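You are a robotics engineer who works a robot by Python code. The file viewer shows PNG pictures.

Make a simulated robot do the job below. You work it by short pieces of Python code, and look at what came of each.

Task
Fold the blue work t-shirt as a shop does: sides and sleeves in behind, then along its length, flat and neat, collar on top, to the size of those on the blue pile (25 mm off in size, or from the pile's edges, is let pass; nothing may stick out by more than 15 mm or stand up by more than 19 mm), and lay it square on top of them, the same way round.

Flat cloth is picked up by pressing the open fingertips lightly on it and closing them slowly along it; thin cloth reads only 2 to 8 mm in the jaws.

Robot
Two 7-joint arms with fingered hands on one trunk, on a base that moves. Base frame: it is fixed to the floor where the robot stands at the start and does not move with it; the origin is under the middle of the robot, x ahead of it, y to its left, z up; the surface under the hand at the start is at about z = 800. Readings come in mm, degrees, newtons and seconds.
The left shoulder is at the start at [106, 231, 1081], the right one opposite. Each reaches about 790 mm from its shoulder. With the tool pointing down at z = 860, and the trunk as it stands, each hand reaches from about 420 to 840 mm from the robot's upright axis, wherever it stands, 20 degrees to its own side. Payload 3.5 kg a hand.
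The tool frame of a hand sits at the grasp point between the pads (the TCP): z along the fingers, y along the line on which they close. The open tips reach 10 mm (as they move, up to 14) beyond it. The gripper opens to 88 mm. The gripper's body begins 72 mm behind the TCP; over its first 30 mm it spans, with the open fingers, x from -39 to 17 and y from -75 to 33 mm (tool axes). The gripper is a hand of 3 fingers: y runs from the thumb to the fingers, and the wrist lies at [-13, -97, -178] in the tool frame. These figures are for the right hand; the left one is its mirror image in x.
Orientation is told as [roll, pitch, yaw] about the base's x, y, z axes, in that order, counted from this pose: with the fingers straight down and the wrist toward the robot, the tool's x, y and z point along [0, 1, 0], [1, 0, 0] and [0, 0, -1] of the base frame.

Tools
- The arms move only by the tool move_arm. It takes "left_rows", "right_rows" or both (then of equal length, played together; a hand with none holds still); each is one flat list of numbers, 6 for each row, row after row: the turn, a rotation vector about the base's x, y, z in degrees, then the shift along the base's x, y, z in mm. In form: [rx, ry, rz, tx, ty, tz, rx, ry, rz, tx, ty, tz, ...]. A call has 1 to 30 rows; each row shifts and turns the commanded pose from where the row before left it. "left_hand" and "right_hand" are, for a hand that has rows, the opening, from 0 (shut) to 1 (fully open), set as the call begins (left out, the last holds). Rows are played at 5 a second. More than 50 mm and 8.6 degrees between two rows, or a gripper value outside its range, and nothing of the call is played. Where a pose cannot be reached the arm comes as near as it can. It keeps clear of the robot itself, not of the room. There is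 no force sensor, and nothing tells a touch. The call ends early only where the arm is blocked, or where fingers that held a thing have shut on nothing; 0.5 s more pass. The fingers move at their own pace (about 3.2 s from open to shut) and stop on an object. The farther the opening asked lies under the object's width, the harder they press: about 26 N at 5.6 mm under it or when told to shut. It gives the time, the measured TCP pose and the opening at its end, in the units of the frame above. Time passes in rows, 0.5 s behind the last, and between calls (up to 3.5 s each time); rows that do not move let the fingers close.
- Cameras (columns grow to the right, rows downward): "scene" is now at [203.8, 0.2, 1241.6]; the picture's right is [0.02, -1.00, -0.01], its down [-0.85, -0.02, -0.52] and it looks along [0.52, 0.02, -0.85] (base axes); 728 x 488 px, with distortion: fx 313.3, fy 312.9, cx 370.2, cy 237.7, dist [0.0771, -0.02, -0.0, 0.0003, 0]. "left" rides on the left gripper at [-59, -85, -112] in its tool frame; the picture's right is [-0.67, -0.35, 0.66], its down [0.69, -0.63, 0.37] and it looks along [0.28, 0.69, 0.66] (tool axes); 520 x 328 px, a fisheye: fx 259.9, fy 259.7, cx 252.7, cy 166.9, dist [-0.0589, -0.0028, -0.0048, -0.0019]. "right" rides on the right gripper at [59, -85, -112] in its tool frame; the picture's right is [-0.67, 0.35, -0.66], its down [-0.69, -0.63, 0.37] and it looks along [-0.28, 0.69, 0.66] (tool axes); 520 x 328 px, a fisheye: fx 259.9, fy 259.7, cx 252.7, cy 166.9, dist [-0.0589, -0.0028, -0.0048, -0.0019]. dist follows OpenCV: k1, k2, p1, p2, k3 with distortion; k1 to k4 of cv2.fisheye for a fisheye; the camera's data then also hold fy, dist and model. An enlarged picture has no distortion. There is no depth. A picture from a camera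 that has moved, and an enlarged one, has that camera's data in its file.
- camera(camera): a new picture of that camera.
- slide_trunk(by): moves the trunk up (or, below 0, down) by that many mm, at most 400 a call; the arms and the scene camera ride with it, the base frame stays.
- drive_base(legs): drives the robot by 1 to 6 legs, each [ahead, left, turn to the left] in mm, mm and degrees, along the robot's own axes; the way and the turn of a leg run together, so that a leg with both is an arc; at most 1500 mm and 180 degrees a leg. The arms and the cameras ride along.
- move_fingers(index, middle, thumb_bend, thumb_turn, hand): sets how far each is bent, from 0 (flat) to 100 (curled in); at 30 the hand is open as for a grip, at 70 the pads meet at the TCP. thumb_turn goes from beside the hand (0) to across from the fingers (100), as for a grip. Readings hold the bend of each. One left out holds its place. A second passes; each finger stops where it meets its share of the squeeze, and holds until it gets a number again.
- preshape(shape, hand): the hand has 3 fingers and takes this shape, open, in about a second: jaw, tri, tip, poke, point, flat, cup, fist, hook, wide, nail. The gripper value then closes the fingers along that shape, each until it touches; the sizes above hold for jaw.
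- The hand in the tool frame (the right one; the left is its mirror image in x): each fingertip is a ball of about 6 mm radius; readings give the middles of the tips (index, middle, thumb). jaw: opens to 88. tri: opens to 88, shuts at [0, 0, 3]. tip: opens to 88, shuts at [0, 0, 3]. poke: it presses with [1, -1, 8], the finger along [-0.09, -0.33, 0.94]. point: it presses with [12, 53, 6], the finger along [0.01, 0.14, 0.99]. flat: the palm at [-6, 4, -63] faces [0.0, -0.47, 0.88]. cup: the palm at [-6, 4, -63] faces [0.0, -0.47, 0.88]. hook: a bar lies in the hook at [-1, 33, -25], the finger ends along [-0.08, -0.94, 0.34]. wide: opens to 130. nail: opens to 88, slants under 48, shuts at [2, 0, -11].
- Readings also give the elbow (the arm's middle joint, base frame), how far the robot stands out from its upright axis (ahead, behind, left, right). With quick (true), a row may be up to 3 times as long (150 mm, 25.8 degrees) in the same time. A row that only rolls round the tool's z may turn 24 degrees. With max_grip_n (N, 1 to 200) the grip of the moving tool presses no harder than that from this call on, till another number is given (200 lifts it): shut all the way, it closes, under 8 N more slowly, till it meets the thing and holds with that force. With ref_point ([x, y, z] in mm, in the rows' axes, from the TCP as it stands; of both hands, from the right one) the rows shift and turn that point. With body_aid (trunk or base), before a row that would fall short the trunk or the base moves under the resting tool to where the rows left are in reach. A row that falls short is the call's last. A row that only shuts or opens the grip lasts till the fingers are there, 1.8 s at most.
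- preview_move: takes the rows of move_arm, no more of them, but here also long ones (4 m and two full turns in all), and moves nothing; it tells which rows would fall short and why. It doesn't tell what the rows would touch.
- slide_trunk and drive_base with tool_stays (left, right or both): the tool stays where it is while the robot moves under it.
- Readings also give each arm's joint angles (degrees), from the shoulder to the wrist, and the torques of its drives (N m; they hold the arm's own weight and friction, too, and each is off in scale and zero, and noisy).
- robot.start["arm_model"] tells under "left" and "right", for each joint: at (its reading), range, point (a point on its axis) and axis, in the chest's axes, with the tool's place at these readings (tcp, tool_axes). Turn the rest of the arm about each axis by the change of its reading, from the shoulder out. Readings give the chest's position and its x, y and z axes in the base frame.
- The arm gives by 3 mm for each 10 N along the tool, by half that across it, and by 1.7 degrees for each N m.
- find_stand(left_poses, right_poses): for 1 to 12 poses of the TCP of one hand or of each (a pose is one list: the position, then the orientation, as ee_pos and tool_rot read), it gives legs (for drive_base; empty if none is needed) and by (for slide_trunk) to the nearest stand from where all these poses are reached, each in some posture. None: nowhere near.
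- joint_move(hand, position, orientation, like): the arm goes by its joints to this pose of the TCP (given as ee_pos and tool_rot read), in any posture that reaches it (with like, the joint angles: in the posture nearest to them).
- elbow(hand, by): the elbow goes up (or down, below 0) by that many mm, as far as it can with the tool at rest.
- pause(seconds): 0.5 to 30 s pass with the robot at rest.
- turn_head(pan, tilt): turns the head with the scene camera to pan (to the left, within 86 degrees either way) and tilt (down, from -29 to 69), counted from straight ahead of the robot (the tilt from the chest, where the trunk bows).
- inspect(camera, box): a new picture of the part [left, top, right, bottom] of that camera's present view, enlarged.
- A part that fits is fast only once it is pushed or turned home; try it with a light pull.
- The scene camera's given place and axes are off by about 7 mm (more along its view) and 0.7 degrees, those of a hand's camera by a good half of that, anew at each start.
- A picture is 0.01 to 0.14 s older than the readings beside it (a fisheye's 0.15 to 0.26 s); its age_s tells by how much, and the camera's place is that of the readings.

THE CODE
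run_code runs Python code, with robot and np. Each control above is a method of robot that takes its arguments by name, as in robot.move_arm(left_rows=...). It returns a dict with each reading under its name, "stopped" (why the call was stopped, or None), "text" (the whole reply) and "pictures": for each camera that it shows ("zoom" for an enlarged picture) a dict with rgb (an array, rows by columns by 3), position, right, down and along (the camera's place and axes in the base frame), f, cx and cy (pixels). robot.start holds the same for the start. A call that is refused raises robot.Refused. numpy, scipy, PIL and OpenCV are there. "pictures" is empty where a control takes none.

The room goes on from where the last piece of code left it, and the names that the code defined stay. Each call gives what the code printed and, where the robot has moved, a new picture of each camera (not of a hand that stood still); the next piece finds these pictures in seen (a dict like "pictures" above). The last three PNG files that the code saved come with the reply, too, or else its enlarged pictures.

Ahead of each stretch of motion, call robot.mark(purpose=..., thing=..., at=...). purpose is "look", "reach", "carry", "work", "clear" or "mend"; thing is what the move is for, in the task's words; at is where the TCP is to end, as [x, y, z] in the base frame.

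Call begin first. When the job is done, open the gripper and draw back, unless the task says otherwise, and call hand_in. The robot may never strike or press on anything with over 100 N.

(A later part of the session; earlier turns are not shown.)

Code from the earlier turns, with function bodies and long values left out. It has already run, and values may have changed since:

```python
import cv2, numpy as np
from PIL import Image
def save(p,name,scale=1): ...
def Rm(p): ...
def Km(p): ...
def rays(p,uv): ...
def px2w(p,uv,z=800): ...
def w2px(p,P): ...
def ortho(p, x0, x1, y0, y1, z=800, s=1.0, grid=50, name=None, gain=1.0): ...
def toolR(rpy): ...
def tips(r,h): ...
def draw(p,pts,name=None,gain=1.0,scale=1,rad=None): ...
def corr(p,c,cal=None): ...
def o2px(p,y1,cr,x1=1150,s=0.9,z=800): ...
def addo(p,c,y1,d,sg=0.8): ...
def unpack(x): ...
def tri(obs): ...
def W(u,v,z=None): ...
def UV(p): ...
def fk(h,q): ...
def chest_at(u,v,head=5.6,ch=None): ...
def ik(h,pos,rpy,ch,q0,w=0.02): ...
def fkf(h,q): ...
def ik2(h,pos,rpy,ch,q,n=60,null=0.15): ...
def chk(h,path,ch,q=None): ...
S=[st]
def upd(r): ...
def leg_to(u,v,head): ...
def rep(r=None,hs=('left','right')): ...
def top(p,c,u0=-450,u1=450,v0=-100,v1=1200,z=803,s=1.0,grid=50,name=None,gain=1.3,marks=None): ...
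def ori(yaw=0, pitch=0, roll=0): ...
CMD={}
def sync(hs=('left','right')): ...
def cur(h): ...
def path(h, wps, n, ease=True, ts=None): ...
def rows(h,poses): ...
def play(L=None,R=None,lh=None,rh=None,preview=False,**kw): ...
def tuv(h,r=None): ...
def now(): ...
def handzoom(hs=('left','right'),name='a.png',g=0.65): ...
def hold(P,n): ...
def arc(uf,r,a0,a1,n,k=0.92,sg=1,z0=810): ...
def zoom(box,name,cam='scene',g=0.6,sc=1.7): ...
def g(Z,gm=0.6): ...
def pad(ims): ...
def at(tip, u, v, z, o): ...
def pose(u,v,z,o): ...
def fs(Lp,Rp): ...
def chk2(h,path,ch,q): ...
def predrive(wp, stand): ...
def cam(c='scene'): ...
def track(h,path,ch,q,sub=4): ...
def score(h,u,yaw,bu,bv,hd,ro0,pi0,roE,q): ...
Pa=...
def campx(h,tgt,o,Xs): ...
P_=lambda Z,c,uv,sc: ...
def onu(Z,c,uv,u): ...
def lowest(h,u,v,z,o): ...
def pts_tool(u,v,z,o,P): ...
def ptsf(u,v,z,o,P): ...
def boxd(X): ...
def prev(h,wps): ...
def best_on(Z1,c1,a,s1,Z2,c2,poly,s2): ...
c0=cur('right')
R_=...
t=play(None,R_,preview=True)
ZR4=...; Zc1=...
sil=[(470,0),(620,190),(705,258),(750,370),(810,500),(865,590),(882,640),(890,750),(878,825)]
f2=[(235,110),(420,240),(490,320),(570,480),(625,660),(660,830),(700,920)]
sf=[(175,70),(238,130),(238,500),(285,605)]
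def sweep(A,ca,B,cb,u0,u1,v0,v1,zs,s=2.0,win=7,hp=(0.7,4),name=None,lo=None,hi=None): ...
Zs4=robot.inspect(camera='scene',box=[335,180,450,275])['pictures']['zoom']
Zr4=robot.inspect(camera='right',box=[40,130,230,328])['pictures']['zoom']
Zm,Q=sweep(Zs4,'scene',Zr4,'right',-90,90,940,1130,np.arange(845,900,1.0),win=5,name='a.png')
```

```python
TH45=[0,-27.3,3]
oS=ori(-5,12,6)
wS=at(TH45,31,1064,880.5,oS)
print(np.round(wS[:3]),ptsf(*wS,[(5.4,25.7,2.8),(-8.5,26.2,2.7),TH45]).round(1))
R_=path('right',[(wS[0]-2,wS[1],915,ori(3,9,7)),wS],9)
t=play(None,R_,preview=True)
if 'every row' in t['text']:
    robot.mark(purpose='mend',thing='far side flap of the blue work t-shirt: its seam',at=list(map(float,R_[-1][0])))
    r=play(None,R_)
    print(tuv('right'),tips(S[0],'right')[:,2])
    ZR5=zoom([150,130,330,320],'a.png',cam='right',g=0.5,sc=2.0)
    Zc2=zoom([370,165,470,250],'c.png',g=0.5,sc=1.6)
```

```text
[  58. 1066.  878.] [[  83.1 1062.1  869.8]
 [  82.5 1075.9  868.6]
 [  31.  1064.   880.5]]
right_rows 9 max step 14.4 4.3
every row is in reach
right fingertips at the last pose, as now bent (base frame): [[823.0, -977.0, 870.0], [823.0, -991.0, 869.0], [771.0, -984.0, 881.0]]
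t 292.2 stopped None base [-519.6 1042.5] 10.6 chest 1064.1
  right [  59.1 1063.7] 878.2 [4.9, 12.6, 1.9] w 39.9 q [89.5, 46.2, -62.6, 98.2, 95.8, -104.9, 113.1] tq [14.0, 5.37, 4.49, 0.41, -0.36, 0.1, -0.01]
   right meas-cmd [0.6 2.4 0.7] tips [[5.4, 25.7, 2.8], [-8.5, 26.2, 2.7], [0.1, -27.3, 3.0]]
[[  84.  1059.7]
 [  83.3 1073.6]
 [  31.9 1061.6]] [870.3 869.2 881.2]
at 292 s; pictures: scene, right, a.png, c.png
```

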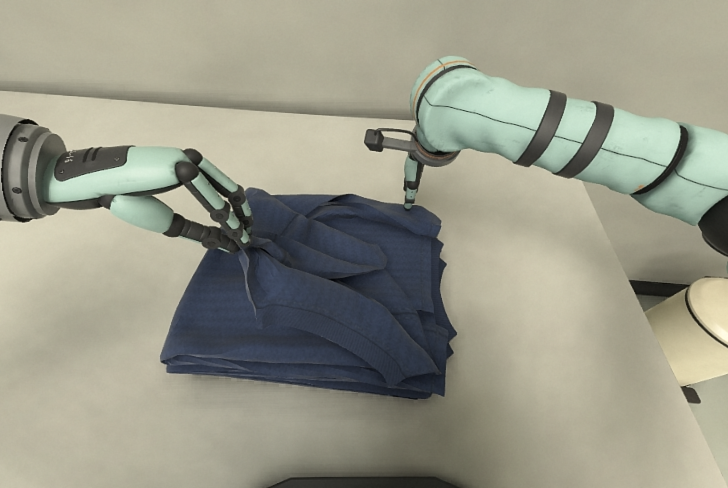

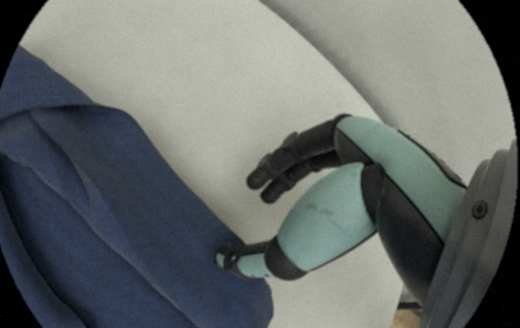

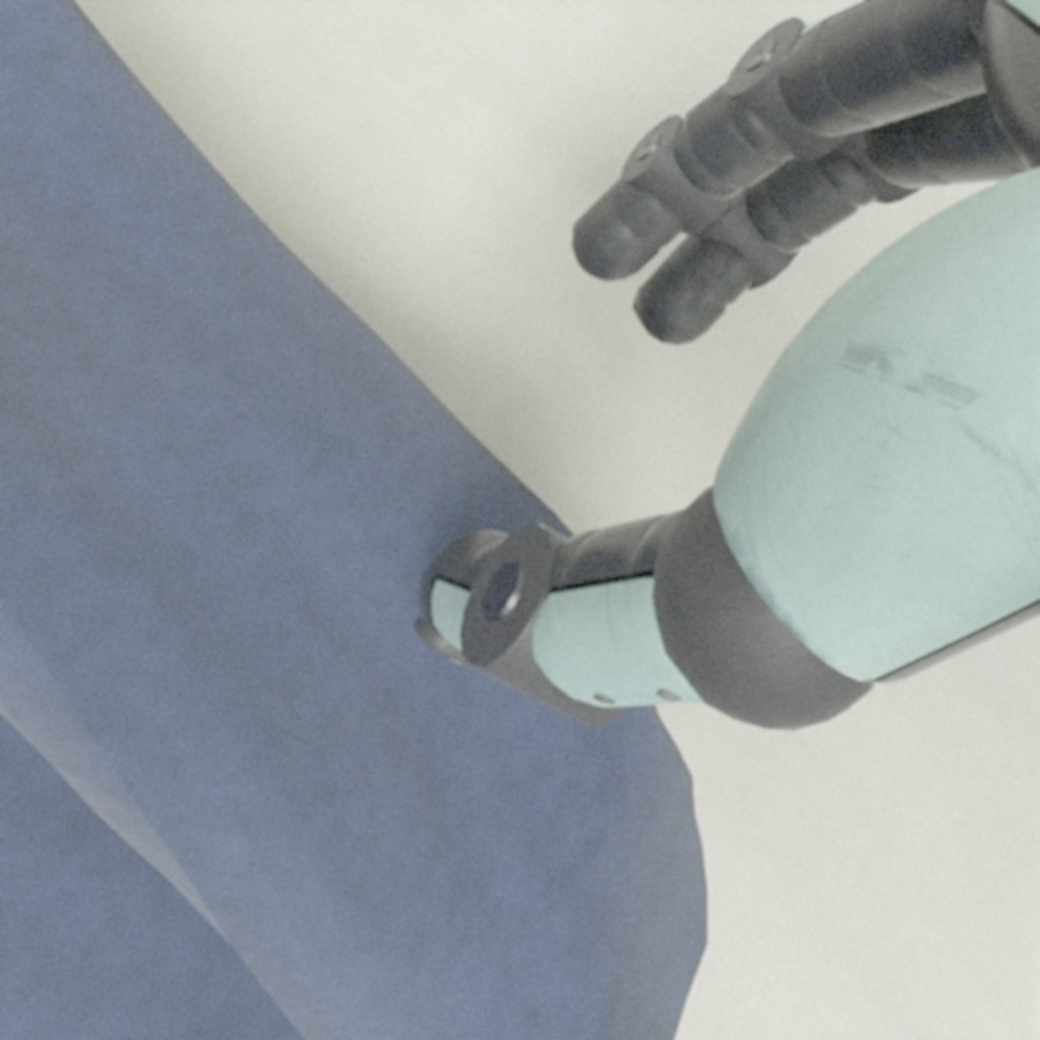

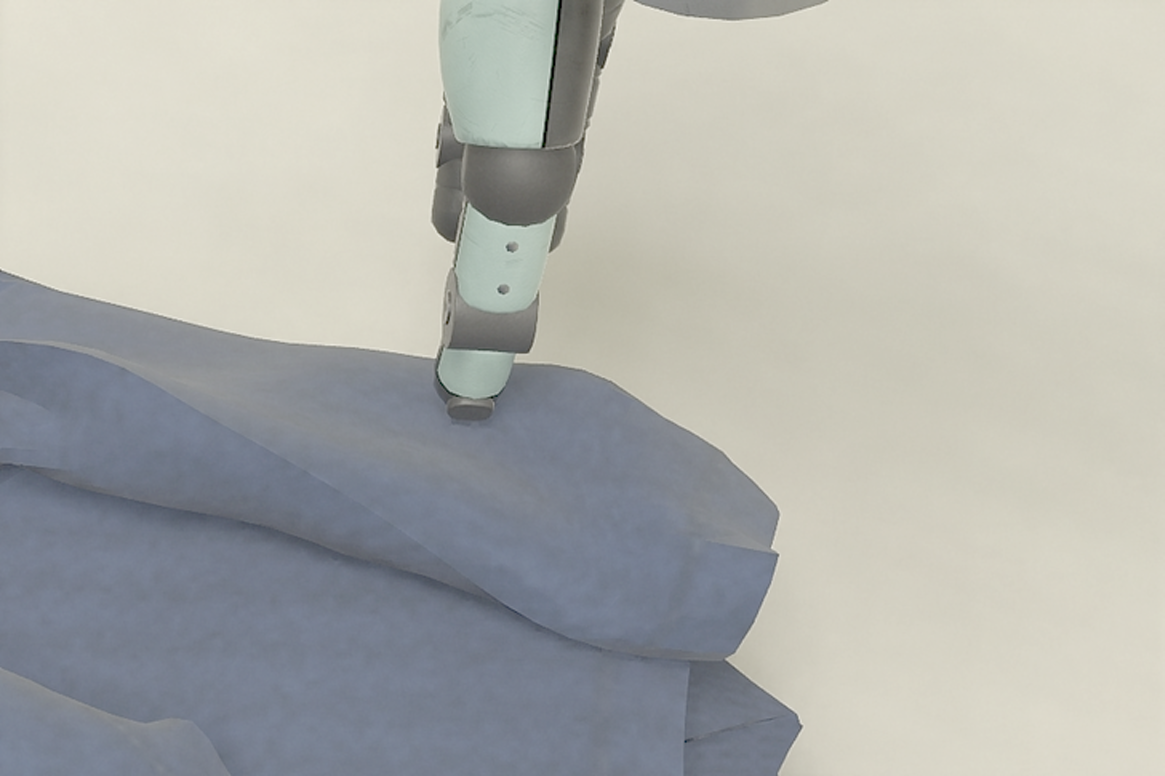

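```python
c0=cur('right')
R_=hold(path('right',[(c0[0]-3,c0[1],c0[2]-3,None),(c0[0]-14,c0[1],c0[2]-3.2,None)],7,ease=False,ts=[0.28,1]),2)
r=play(None,R_,rh=0)
print(tuv('right'),tips(S[0],'right')[:,2])
ZR5=zoom([150,130,330,320],'a.png',cam='right',g=0.5,sc=2.0)
Zc2=zoom([360,165,470,255],'c.png',g=0.5,sc=1.6)
```

```text
t 295.1 stopped None base [-519.6 1042.5] 10.6 chest 1064.1
  right [  45.5 1064.3] 874.7 [5.0, 12.6, 2.0] w 0.0 q [89.1, 47.2, -63.3, 101.7, 95.8, -105.3, 115.9] tq [13.65, 6.0, 4.41, 0.49, -0.28, 0.02, 0.02]
   right meas-cmd [1.1 1.9 0.4] tips [[5.0, 0.1, 3.0], [-10.1, -3.0, 3.5], [-1.6, 3.0, 1.8]]
[[  45.3 1059.1]
 [  41.  1073.8]
 [  47.9 1065.9]] [872.2 871.1 872.2]
at 296 s; pictures: scene, right, a.png, c.png
```

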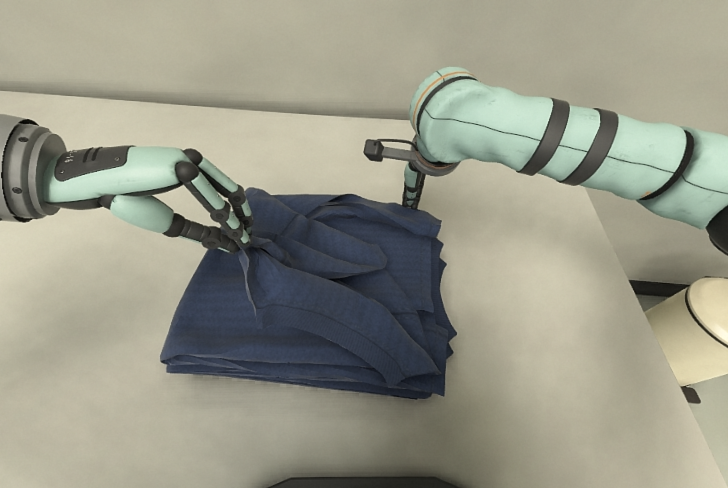

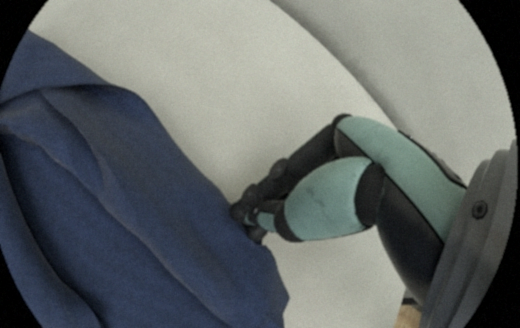

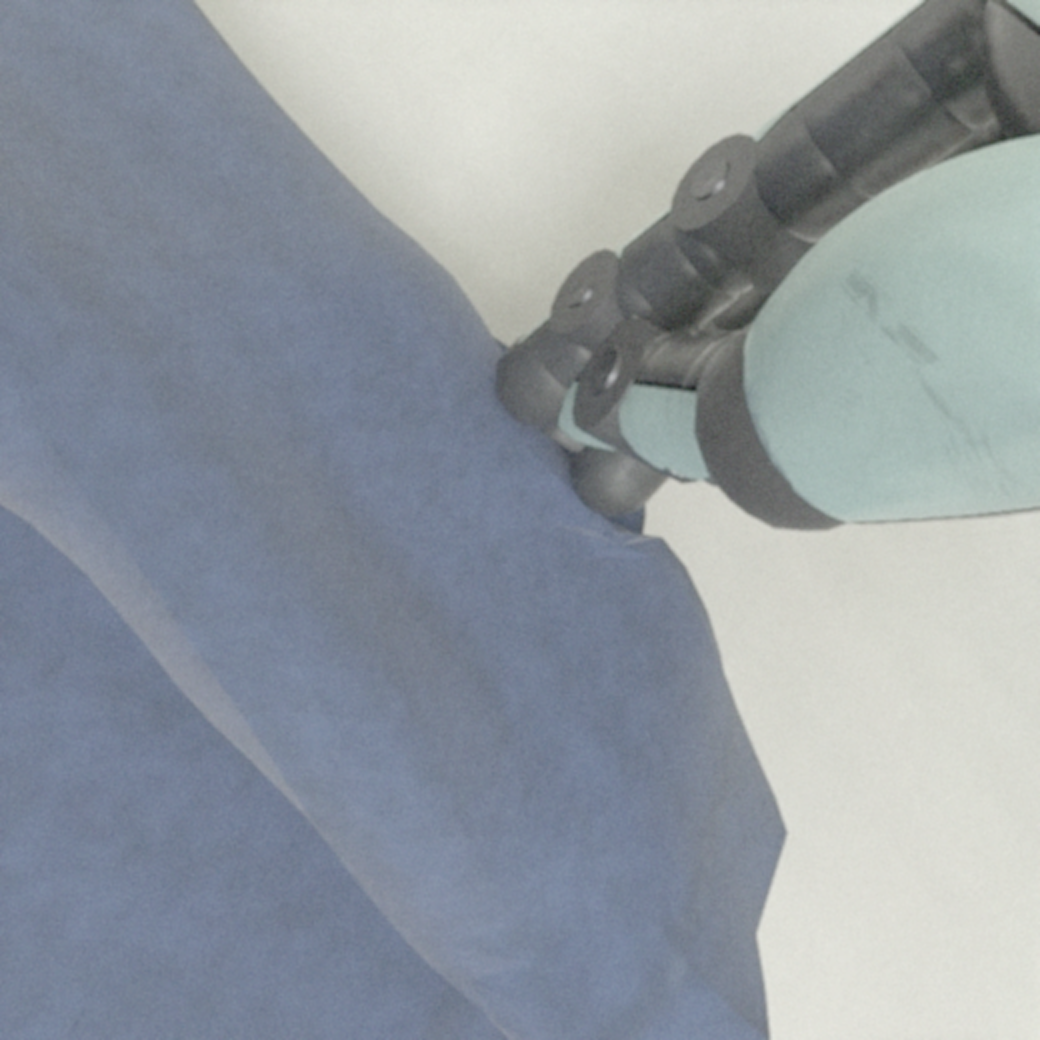

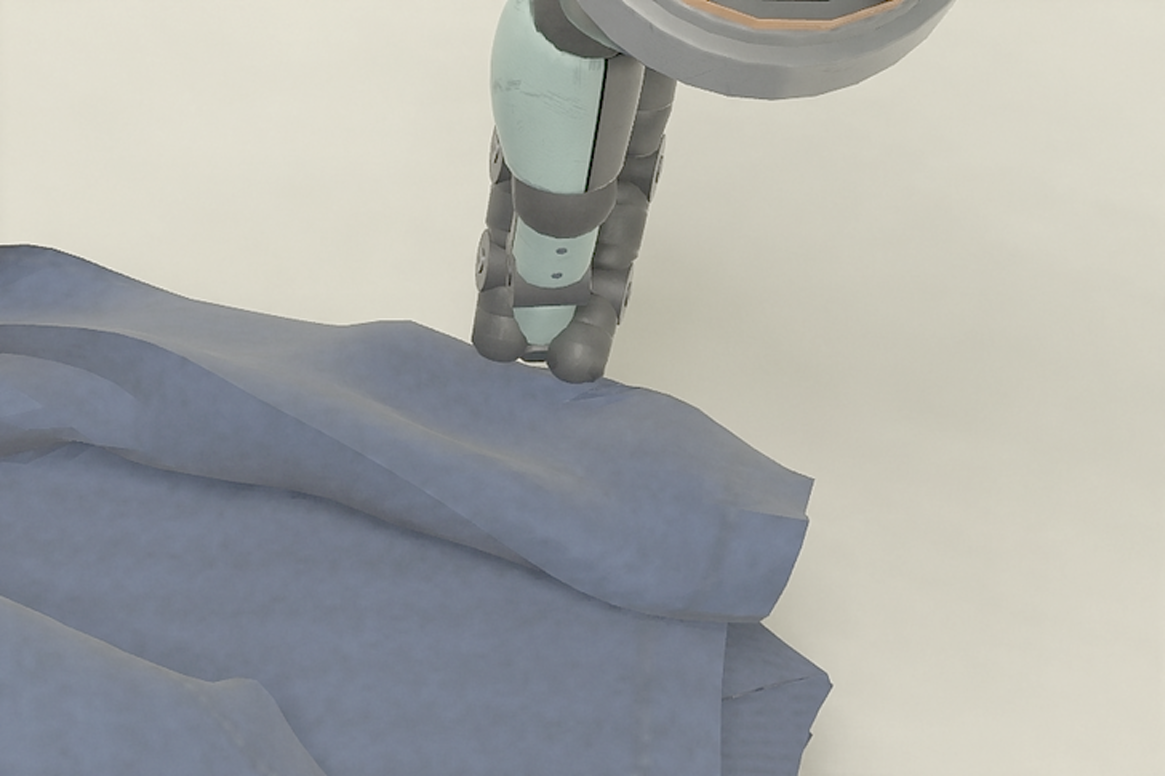

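```python
c0=cur('right')
oS=ori(-8,4,3)
wS=at(TH45,39,1026,867,oS)
print(np.round(wS[:3]),ptsf(*wS,[(5.4,25.7,2.8),(-8.5,26.2,2.7),TH45]).round(1))
R_=path('right',[(c0[0]+6,c0[1]-3,893,None),(wS[0]-3,wS[1]+8,900,ori(-7,6,4)),(wS[0],wS[1],885,oS),wS],12,ts=[0.22,0.55,0.75,1])
t=play(None,R_,preview=True)
if 'every row' in t['text']:
    robot.mark(purpose='mend',thing='far side flap of the blue work t-shirt: its seam',at=list(map(float,R_[-1][0])))
    r=play(None,R_,rh=0.45)
    print(tuv('right'),tips(S[0],'right')[:,2])
    ZR5=zoom([150,130,330,320],'a.png',cam='right',g=0.5,sc=2.0)
    Zc2=zoom([340,165,460,255],'c.png',g=0.5,sc=1.6)
```

```text
[  66. 1030.  868.] [[  92.1 1027.8  863.4]
 [  90.7 1041.7  862.9]
 [  39.  1026.   867. ]]
right_rows 12 max step 10.7 2.2
every row is in reach
right fingertips at the last pose, as now bent (base frame): [[802.0, -941.0, 866.0], [799.0, -956.0, 865.0], [805.0, -947.0, 867.0]]
t 301.0 stopped None base [-519.6 1042.5] 10.6 chest 1064.5
  right [  66.5 1027.7] 869.1 [2.4, 4.7, -1.9] w 36.4 q [92.2, 38.8, -67.5, 96.1, 87.6, -108.7, 123.3] tq [13.58, 4.51, 4.09, 0.2, -0.2, -0.05, -0.02]
   right meas-cmd [0.1 2.2 1.2] tips [[4.9, 24.3, 3.2], [-9.6, 24.5, 3.4], [0.1, -25.4, 3.1]]
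[[  91.  1025.8]
 [  89.2 1040.2]
 [  41.2 1024.1]] [864.1 863.3 868.1]
at 301 s; pictures: scene, right, a.png, c.png
```

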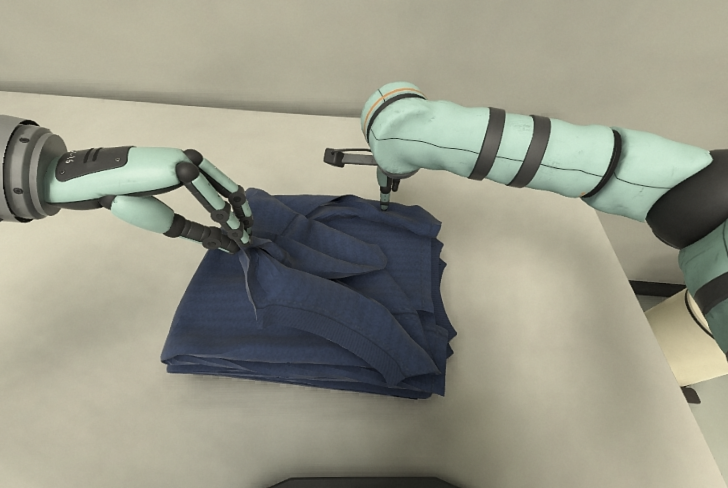

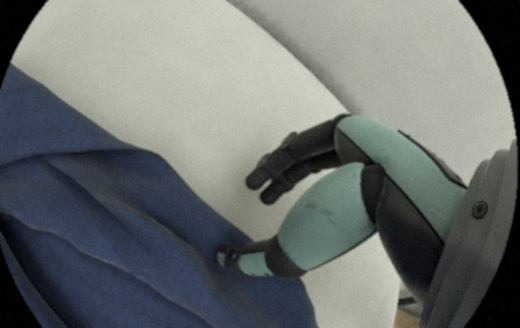

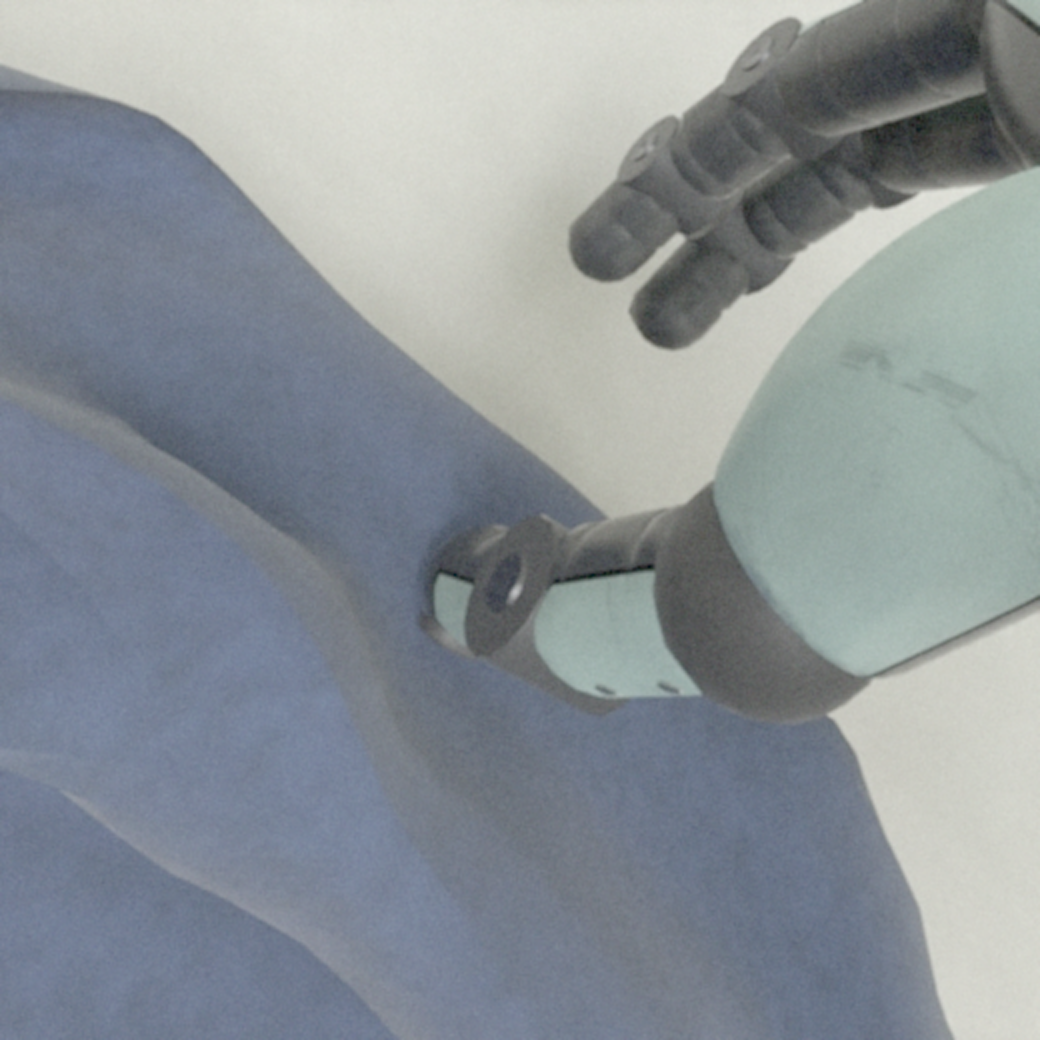

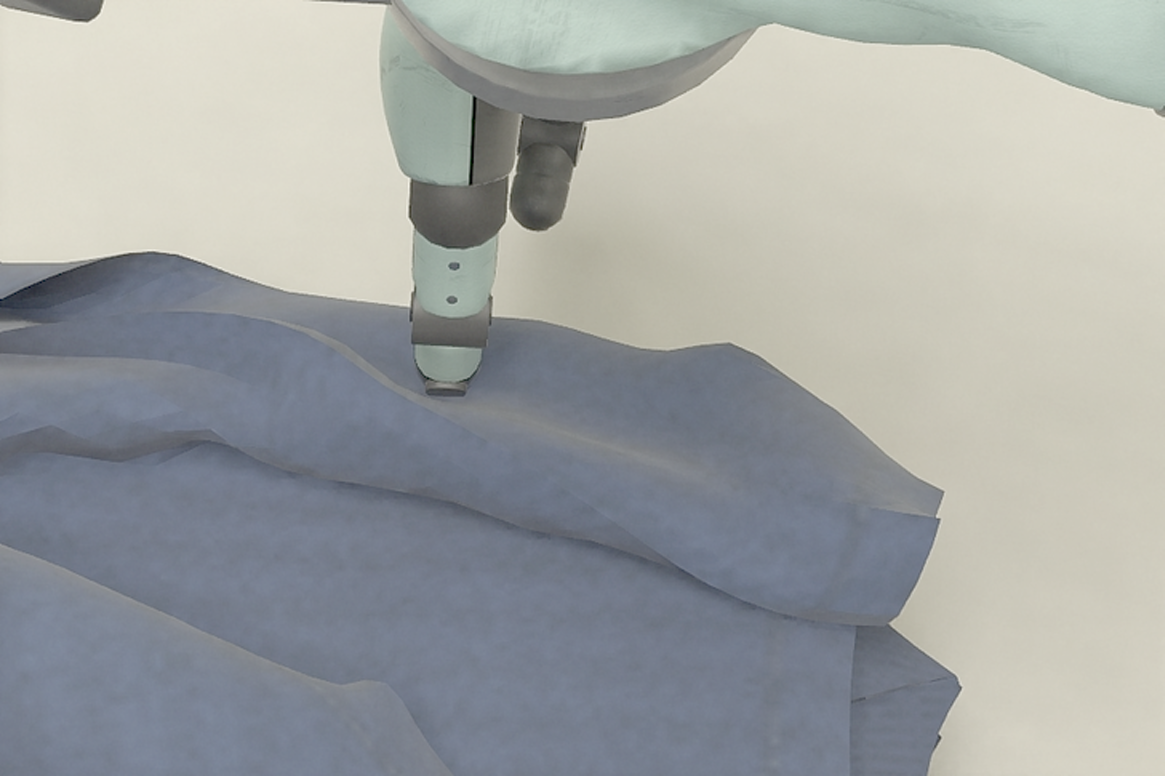

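```python
c0=cur('right'); print(c0)
R_=hold(path('right',[(c0[0]-2,c0[1]-0.3,c0[2]-2,None),(c0[0]-19,c0[1]-2.6,c0[2]-0.7,None)],8,ease=False,ts=[0.13,1]),2)
r=play(None,R_,rh=0)
print(tuv('right'),tips(S[0],'right')[:,2])
ZR5=zoom([150,130,330,320],'a.png',cam='right',g=0.5,sc=2.0)
Zc2=zoom([340,165,460,255],'c.png',g=0.5,sc=1.6)
```

```text
[  66.2 1029.9  867.9]
t 303.6 stopped None base [-519.6 1042.5] 10.6 chest 1064.4
  right [  48.8 1025.5] 867.9 [2.4, 4.7, -1.9] w 0.0 q [92.6, 39.3, -68.6, 100.1, 89.0, -110.7, 127.8] tq [13.28, 3.42, 3.87, 1.23, 0.28, 0.46, 0.06]
   right meas-cmd [1.4 1.9 0.7] tips [[5.1, -2.8, 1.8], [-9.1, 0.3, 4.3], [-2.0, -0.2, -0.8]]
[[  46.5 1019.9]
 [  47.5 1034.3]
 [  48.4 1027.4]] [866.5 863.2 868.6]
at 305 s; pictures: scene, right, a.png, c.png
```

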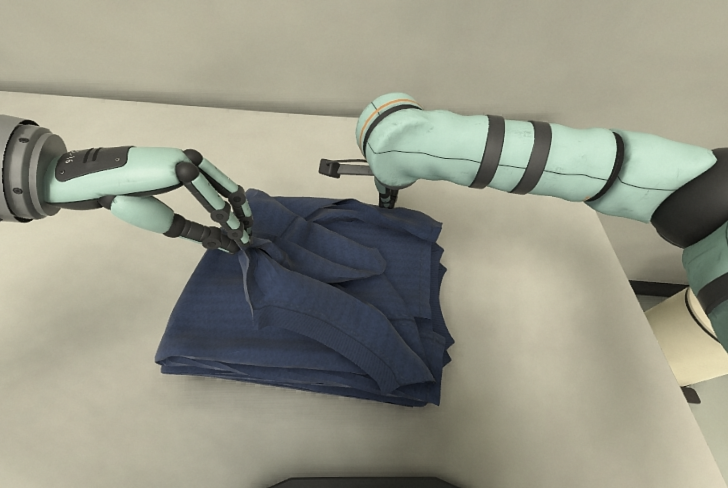

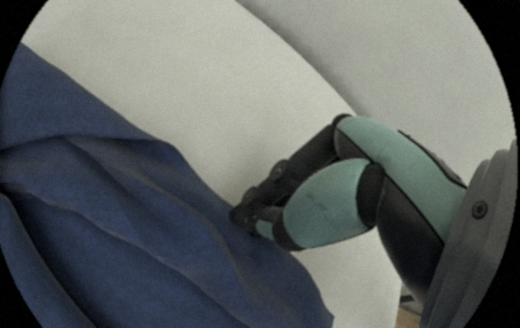

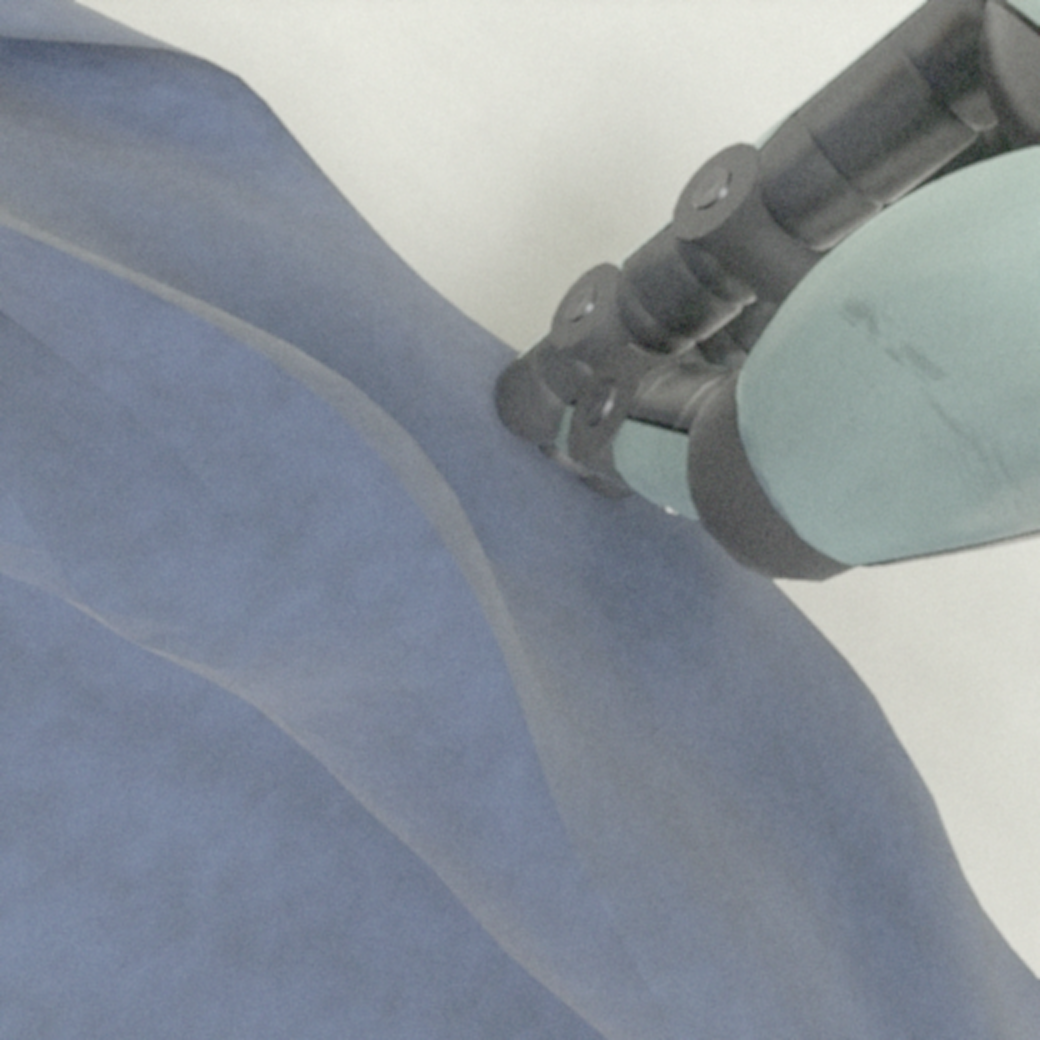

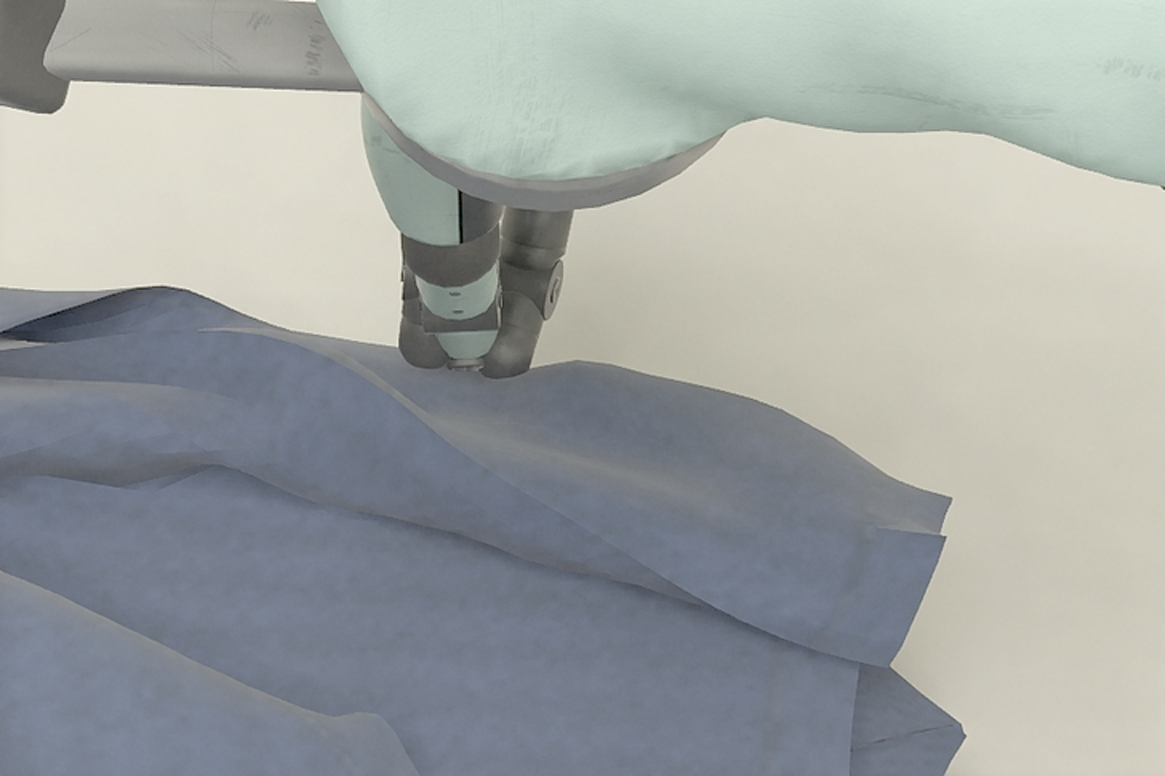

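```python
Pd=cam('scene')
a=top(Pa,'scene',-290,0,720,1200,z=803,s=2.4,gain=1.7); b=top(Pd,'scene',-290,0,720,1200,z=803,s=2.4,gain=1.7)
save(np.vstack([a,b]),'a.png')
Zb1=zoom([140,170,480,420],'b.png',g=0.55,sc=1.8)
Ld=cam('left'); ZL=zoom([200,130,440,328],'c.png',cam='left',g=0.6,sc=2.2)
```

```text
at 309 s; pictures: a.png, b.png, c.png
```

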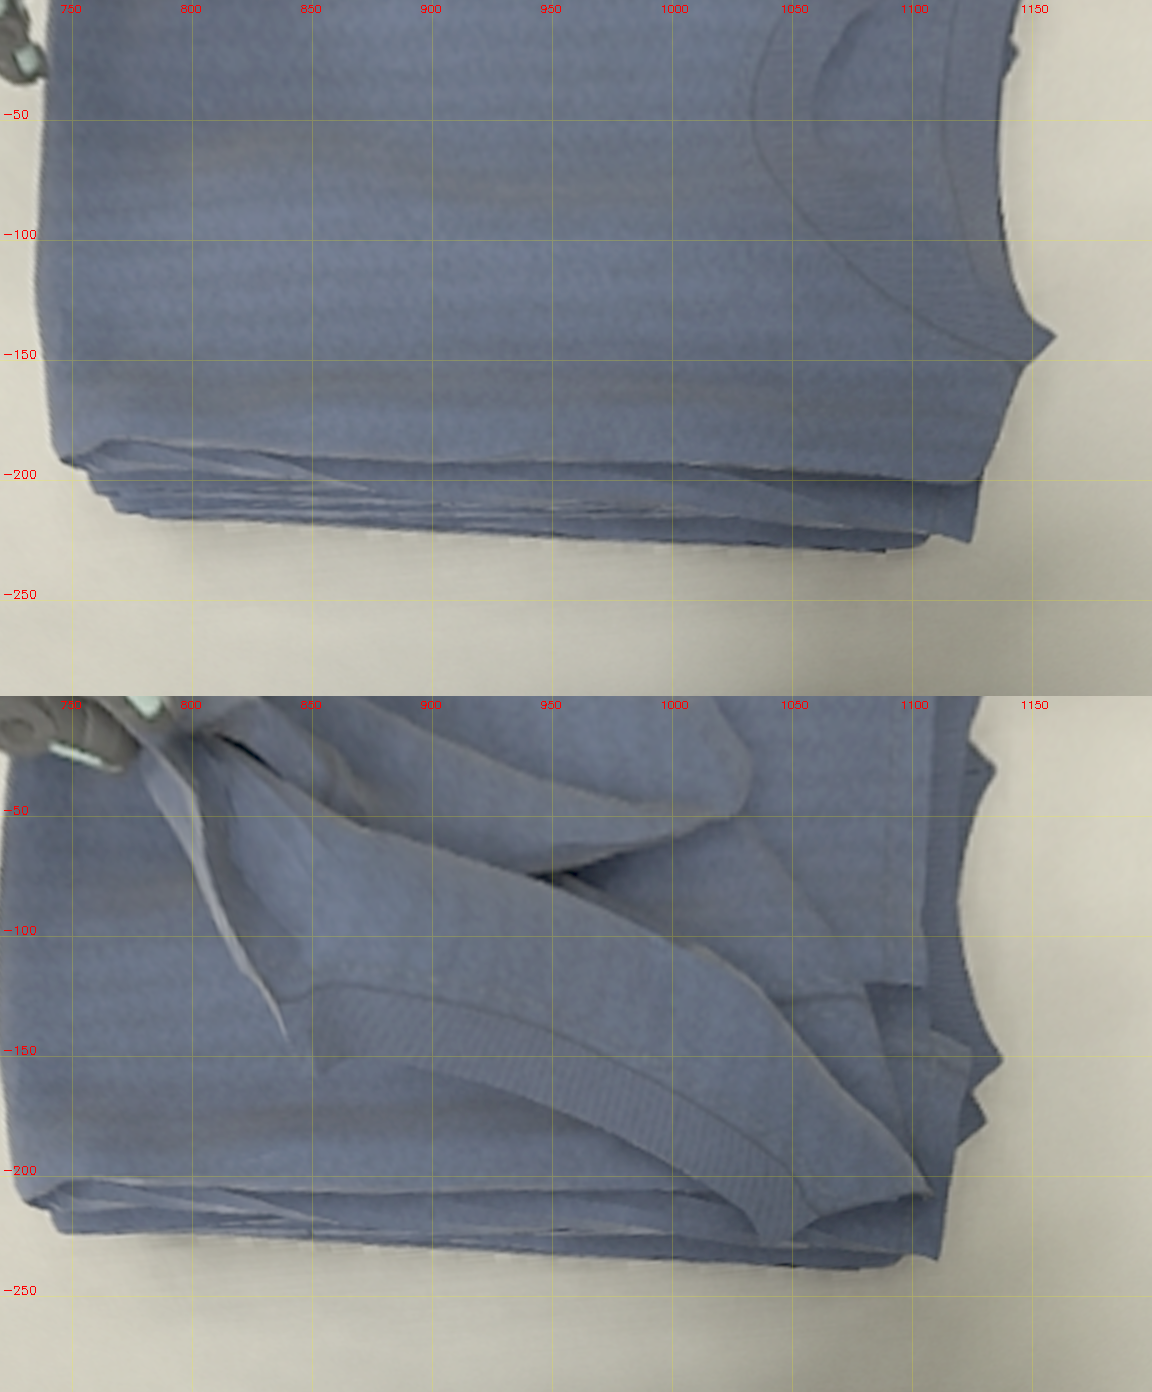

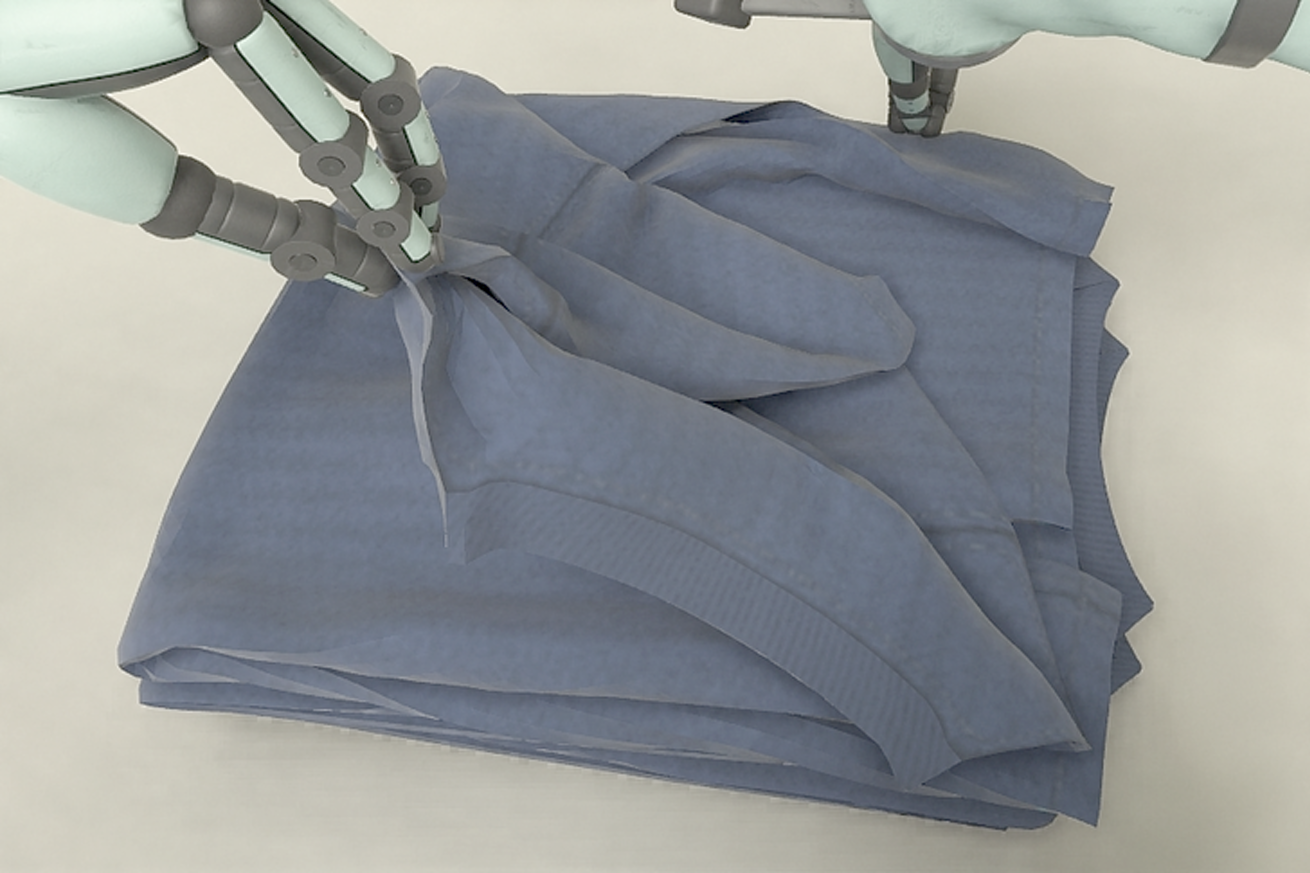

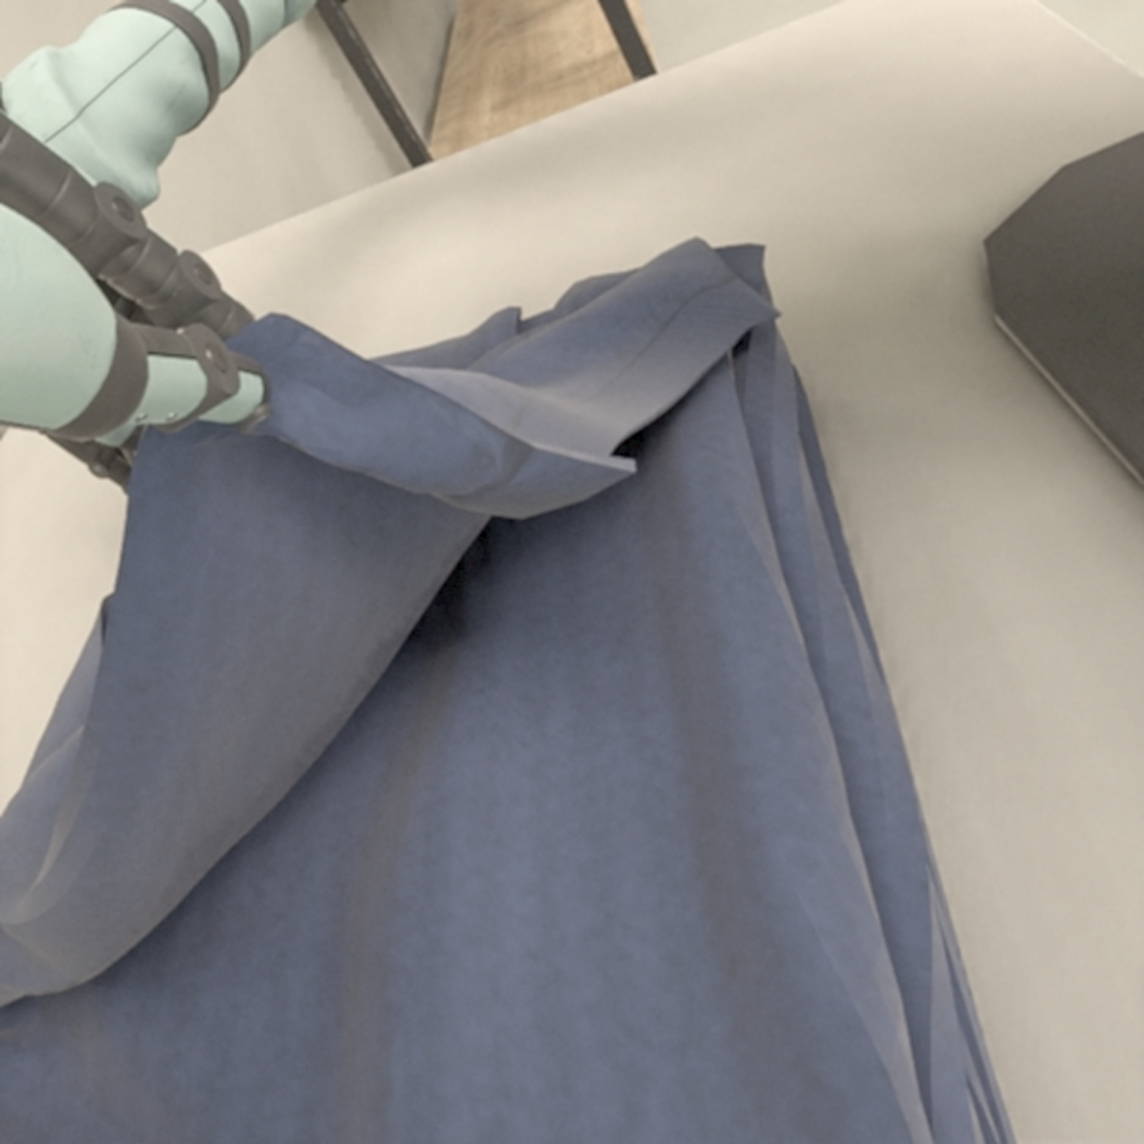

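```python
stand=(-535,905,2.0)
hov=(-175,1110,975,ori(75,0,22))
pw=predrive(hov,stand); print(np.round(pw[:3]))
c0=cur('right')
R_=path('right',[(c0[0]+2,c0[1]+3,905,None),(-20,1130,965,ori(30,0,12)),pw],17,ts=[0.15,0.55,1],ease=False)
L_=path('left',[(-135,880,1055,ori(-62,0,-28)),(-100,855,1078,ori(-62,0,-25))],17)
t=play(L_,R_,preview=True)
print(robot.find_stand(left_poses=[list(map(float,np.r_[L_[-1][0],L_[-1][1].as_euler('xyz',degrees=True)]))])['text'])
ch=chest_at(*stand)
q=chk2('left',[(-100,855,1078,ori(-62,0,-25)),(20,860,1140,ori(-70,-10,-20)),(40,800,1130,ori(-75,-10,-10))],ch,np.array(S[0]['left_joint angles']))
q=chk2('right',[hov,(-195,1035,925,ori(80,0,25)),(-205,950,1080,ori(80,0,30)),(-205,900,1120,ori(80,0,30))],ch,np.array([56,92,-42,135,146,-47,-38.]))
```

```text
[-133. 1191.  975.]
left_rows 17 max step 6.6 0.4
right_rows 17 max step 24.8 7.1
every row is in reach
left fingertips at the last pose, as now bent (base frame): [[618.0, -797.0, 1077.0], [630.0, -789.0, 1073.0], [615.0, -784.0, 1072.0]]
right fingertips at the last pose, as now bent (base frame): [[615.0, -1128.0, 973.0], [630.0, -1125.0, 972.0], [622.0, -1126.0, 975.0]]
legs: []
by: 0.0
  left -100 855 1078 [ 75.4  73.7 -26.3 127.6 118.7 -64.1  38.4] err 0.0 elb [-214.7  451.6] 1074 mg 16
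  left 20 860 1140 [ 87.   53.5 -22.2  97.3 119.6 -89.1  22.4] err 0.0 elb [-145.5  538.6] 1069 mg 44
  left 40 800 1130 [  89.7   57.6  -24.5   88.3  131.  -101.9   11.8] err 0.0 elb [-153.4  525.6] 1089 mg 33
  right -175 1110 975 [ 30.3  66.    8.2 131.2 140.3 -84.7   2.7] err 0.0 elb [-373. 1423.] 950 mg 13
  right -195 1035 925 [ 32.6  60.6  -9.3 138.9 122.1 -70.5  -1. ] err 0.0 elb [-357.1 1404.2] 921 mg 5
  right -205 950 1080 [ 72.   57.  -18.1 137.8 120.1 -67.9  32.4] err 0.0 elb [-228.  1355.7] 1017 mg 6
  right -205 900 1120 [ 87.6  51.4 -27.  132.4 114.7 -67.1  42. ] err 0.0 elb [-187.7 1311.7] 1066 mg 12
at 311 s; pictures: scene
```

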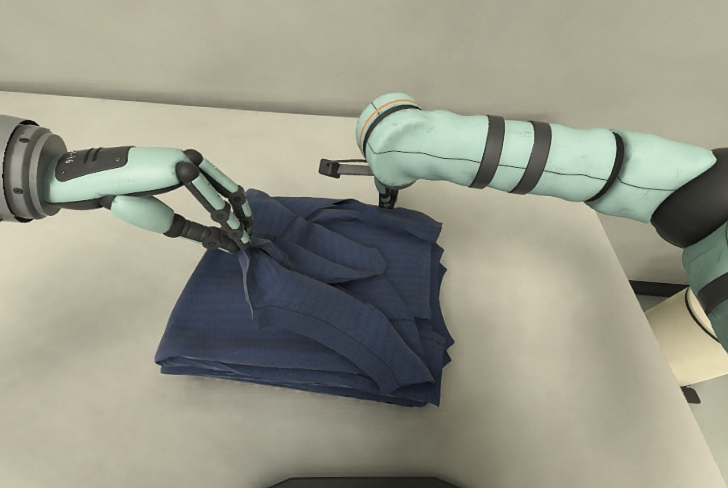

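```python
stand=(-555,900,2.0)
pw=predrive(hov,stand); print(np.round(pw[:3]))
R_=path('right',[(c0[0]+2,c0[1]+3,905,None),(-10,1130,965,ori(30,0,12)),pw],17,ts=[0.15,0.55,1],ease=False)
L_=path('left',[(-135,880,1055,ori(-62,0,-28)),(-100,855,1078,ori(-62,0,-25))],17)
t=play(L_,R_,preview=True)
if 'every row' in t['text']:
    robot.mark(purpose='mend',thing='near shoulder corner of the blue work t-shirt',at=list(map(float,W(*hov[:3]))))
    r=play(L_,R_,rh=0.55)
    r=upd(robot.drive_base(legs=[leg_to(*stand)],tool_stays='left')); sync(); rep(); print(r['stopped'])
    Pe=cam('scene'); save(g(Pe,0.6),'a.png',1.8)
    Re=cam('right'); save(g(Re,0.55),'b.png',2.4)
    Le=cam('left'); save(g(Le,0.6),'c.png',2.4)
```

```text
[-112. 1193.  975.]
left_rows 17 max step 6.6 0.4
right_rows 17 max step 23.9 7.1
every row is in reach
left fingertips at the last pose, as now bent (base frame): [[618.0, -797.0, 1077.0], [630.0, -789.0, 1073.0], [615.0, -784.0, 1072.0]]
right fingertips at the last pose, as now bent (base frame): [[635.0, -1128.0, 973.0], [650.0, -1125.0, 972.0], [643.0, -1126.0, 975.0]]
t 317.5 stopped None base [-519.6 1042.5] 10.6 chest 1064.9
  left [-99.4 853.1] 1078.0 [-12.2, -22.3, -54.2] w 0.0 q [70.6, 90.3, -29.2, 120.0, 150.5, -60.1, 0.1] tq [7.64, 5.86, 6.25, -1.9, 0.4, 0.51, 0.11]
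  right [-111.1 1190.4] 974.9 [5.8, -21.3, 88.3] w 47.6 q [32.8, 78.1, -0.6, 126.7, 144.7, -72.3, -11.3] tq [6.88, 10.95, 3.69, 0.19, 0.27, 0.54, 0.04]
   left meas-cmd [0.4 2.  0. ] tips [[-5.8, 4.6, 4.2], [8.6, 3.3, 5.3], [-0.9, -8.1, 4.4]]
   right meas-cmd [ 1.1  3.  -0.1] tips [[4.4, 30.2, 4.3], [-8.6, 30.3, 3.5], [0.2, -31.3, 1.9]]
t 321.1 stopped None base [-552.9  899.6] 1.8 chest 1064.9
  left [-99.  854.3] 1078.0 [-12.3, -22.2, -54.2] w 0.0 q [87.2, 79.4, -42.8, 124.5, 120.6, -52.6, 30.3] tq [9.28, 3.51, 6.2, -2.2, 0.21, 0.48, 0.08]
  right [-174.5 1108.5] 975.1 [5.8, -21.3, 79.4] w 47.6 q [32.7, 78.1, -0.5, 126.8, 144.7, -72.2, -11.3] tq [7.04, 11.08, 3.57, -0.22, 0.27, 0.49, 0.03]
None
at 323 s; pictures: scene, right, left, a.png, b.png, c.png
```

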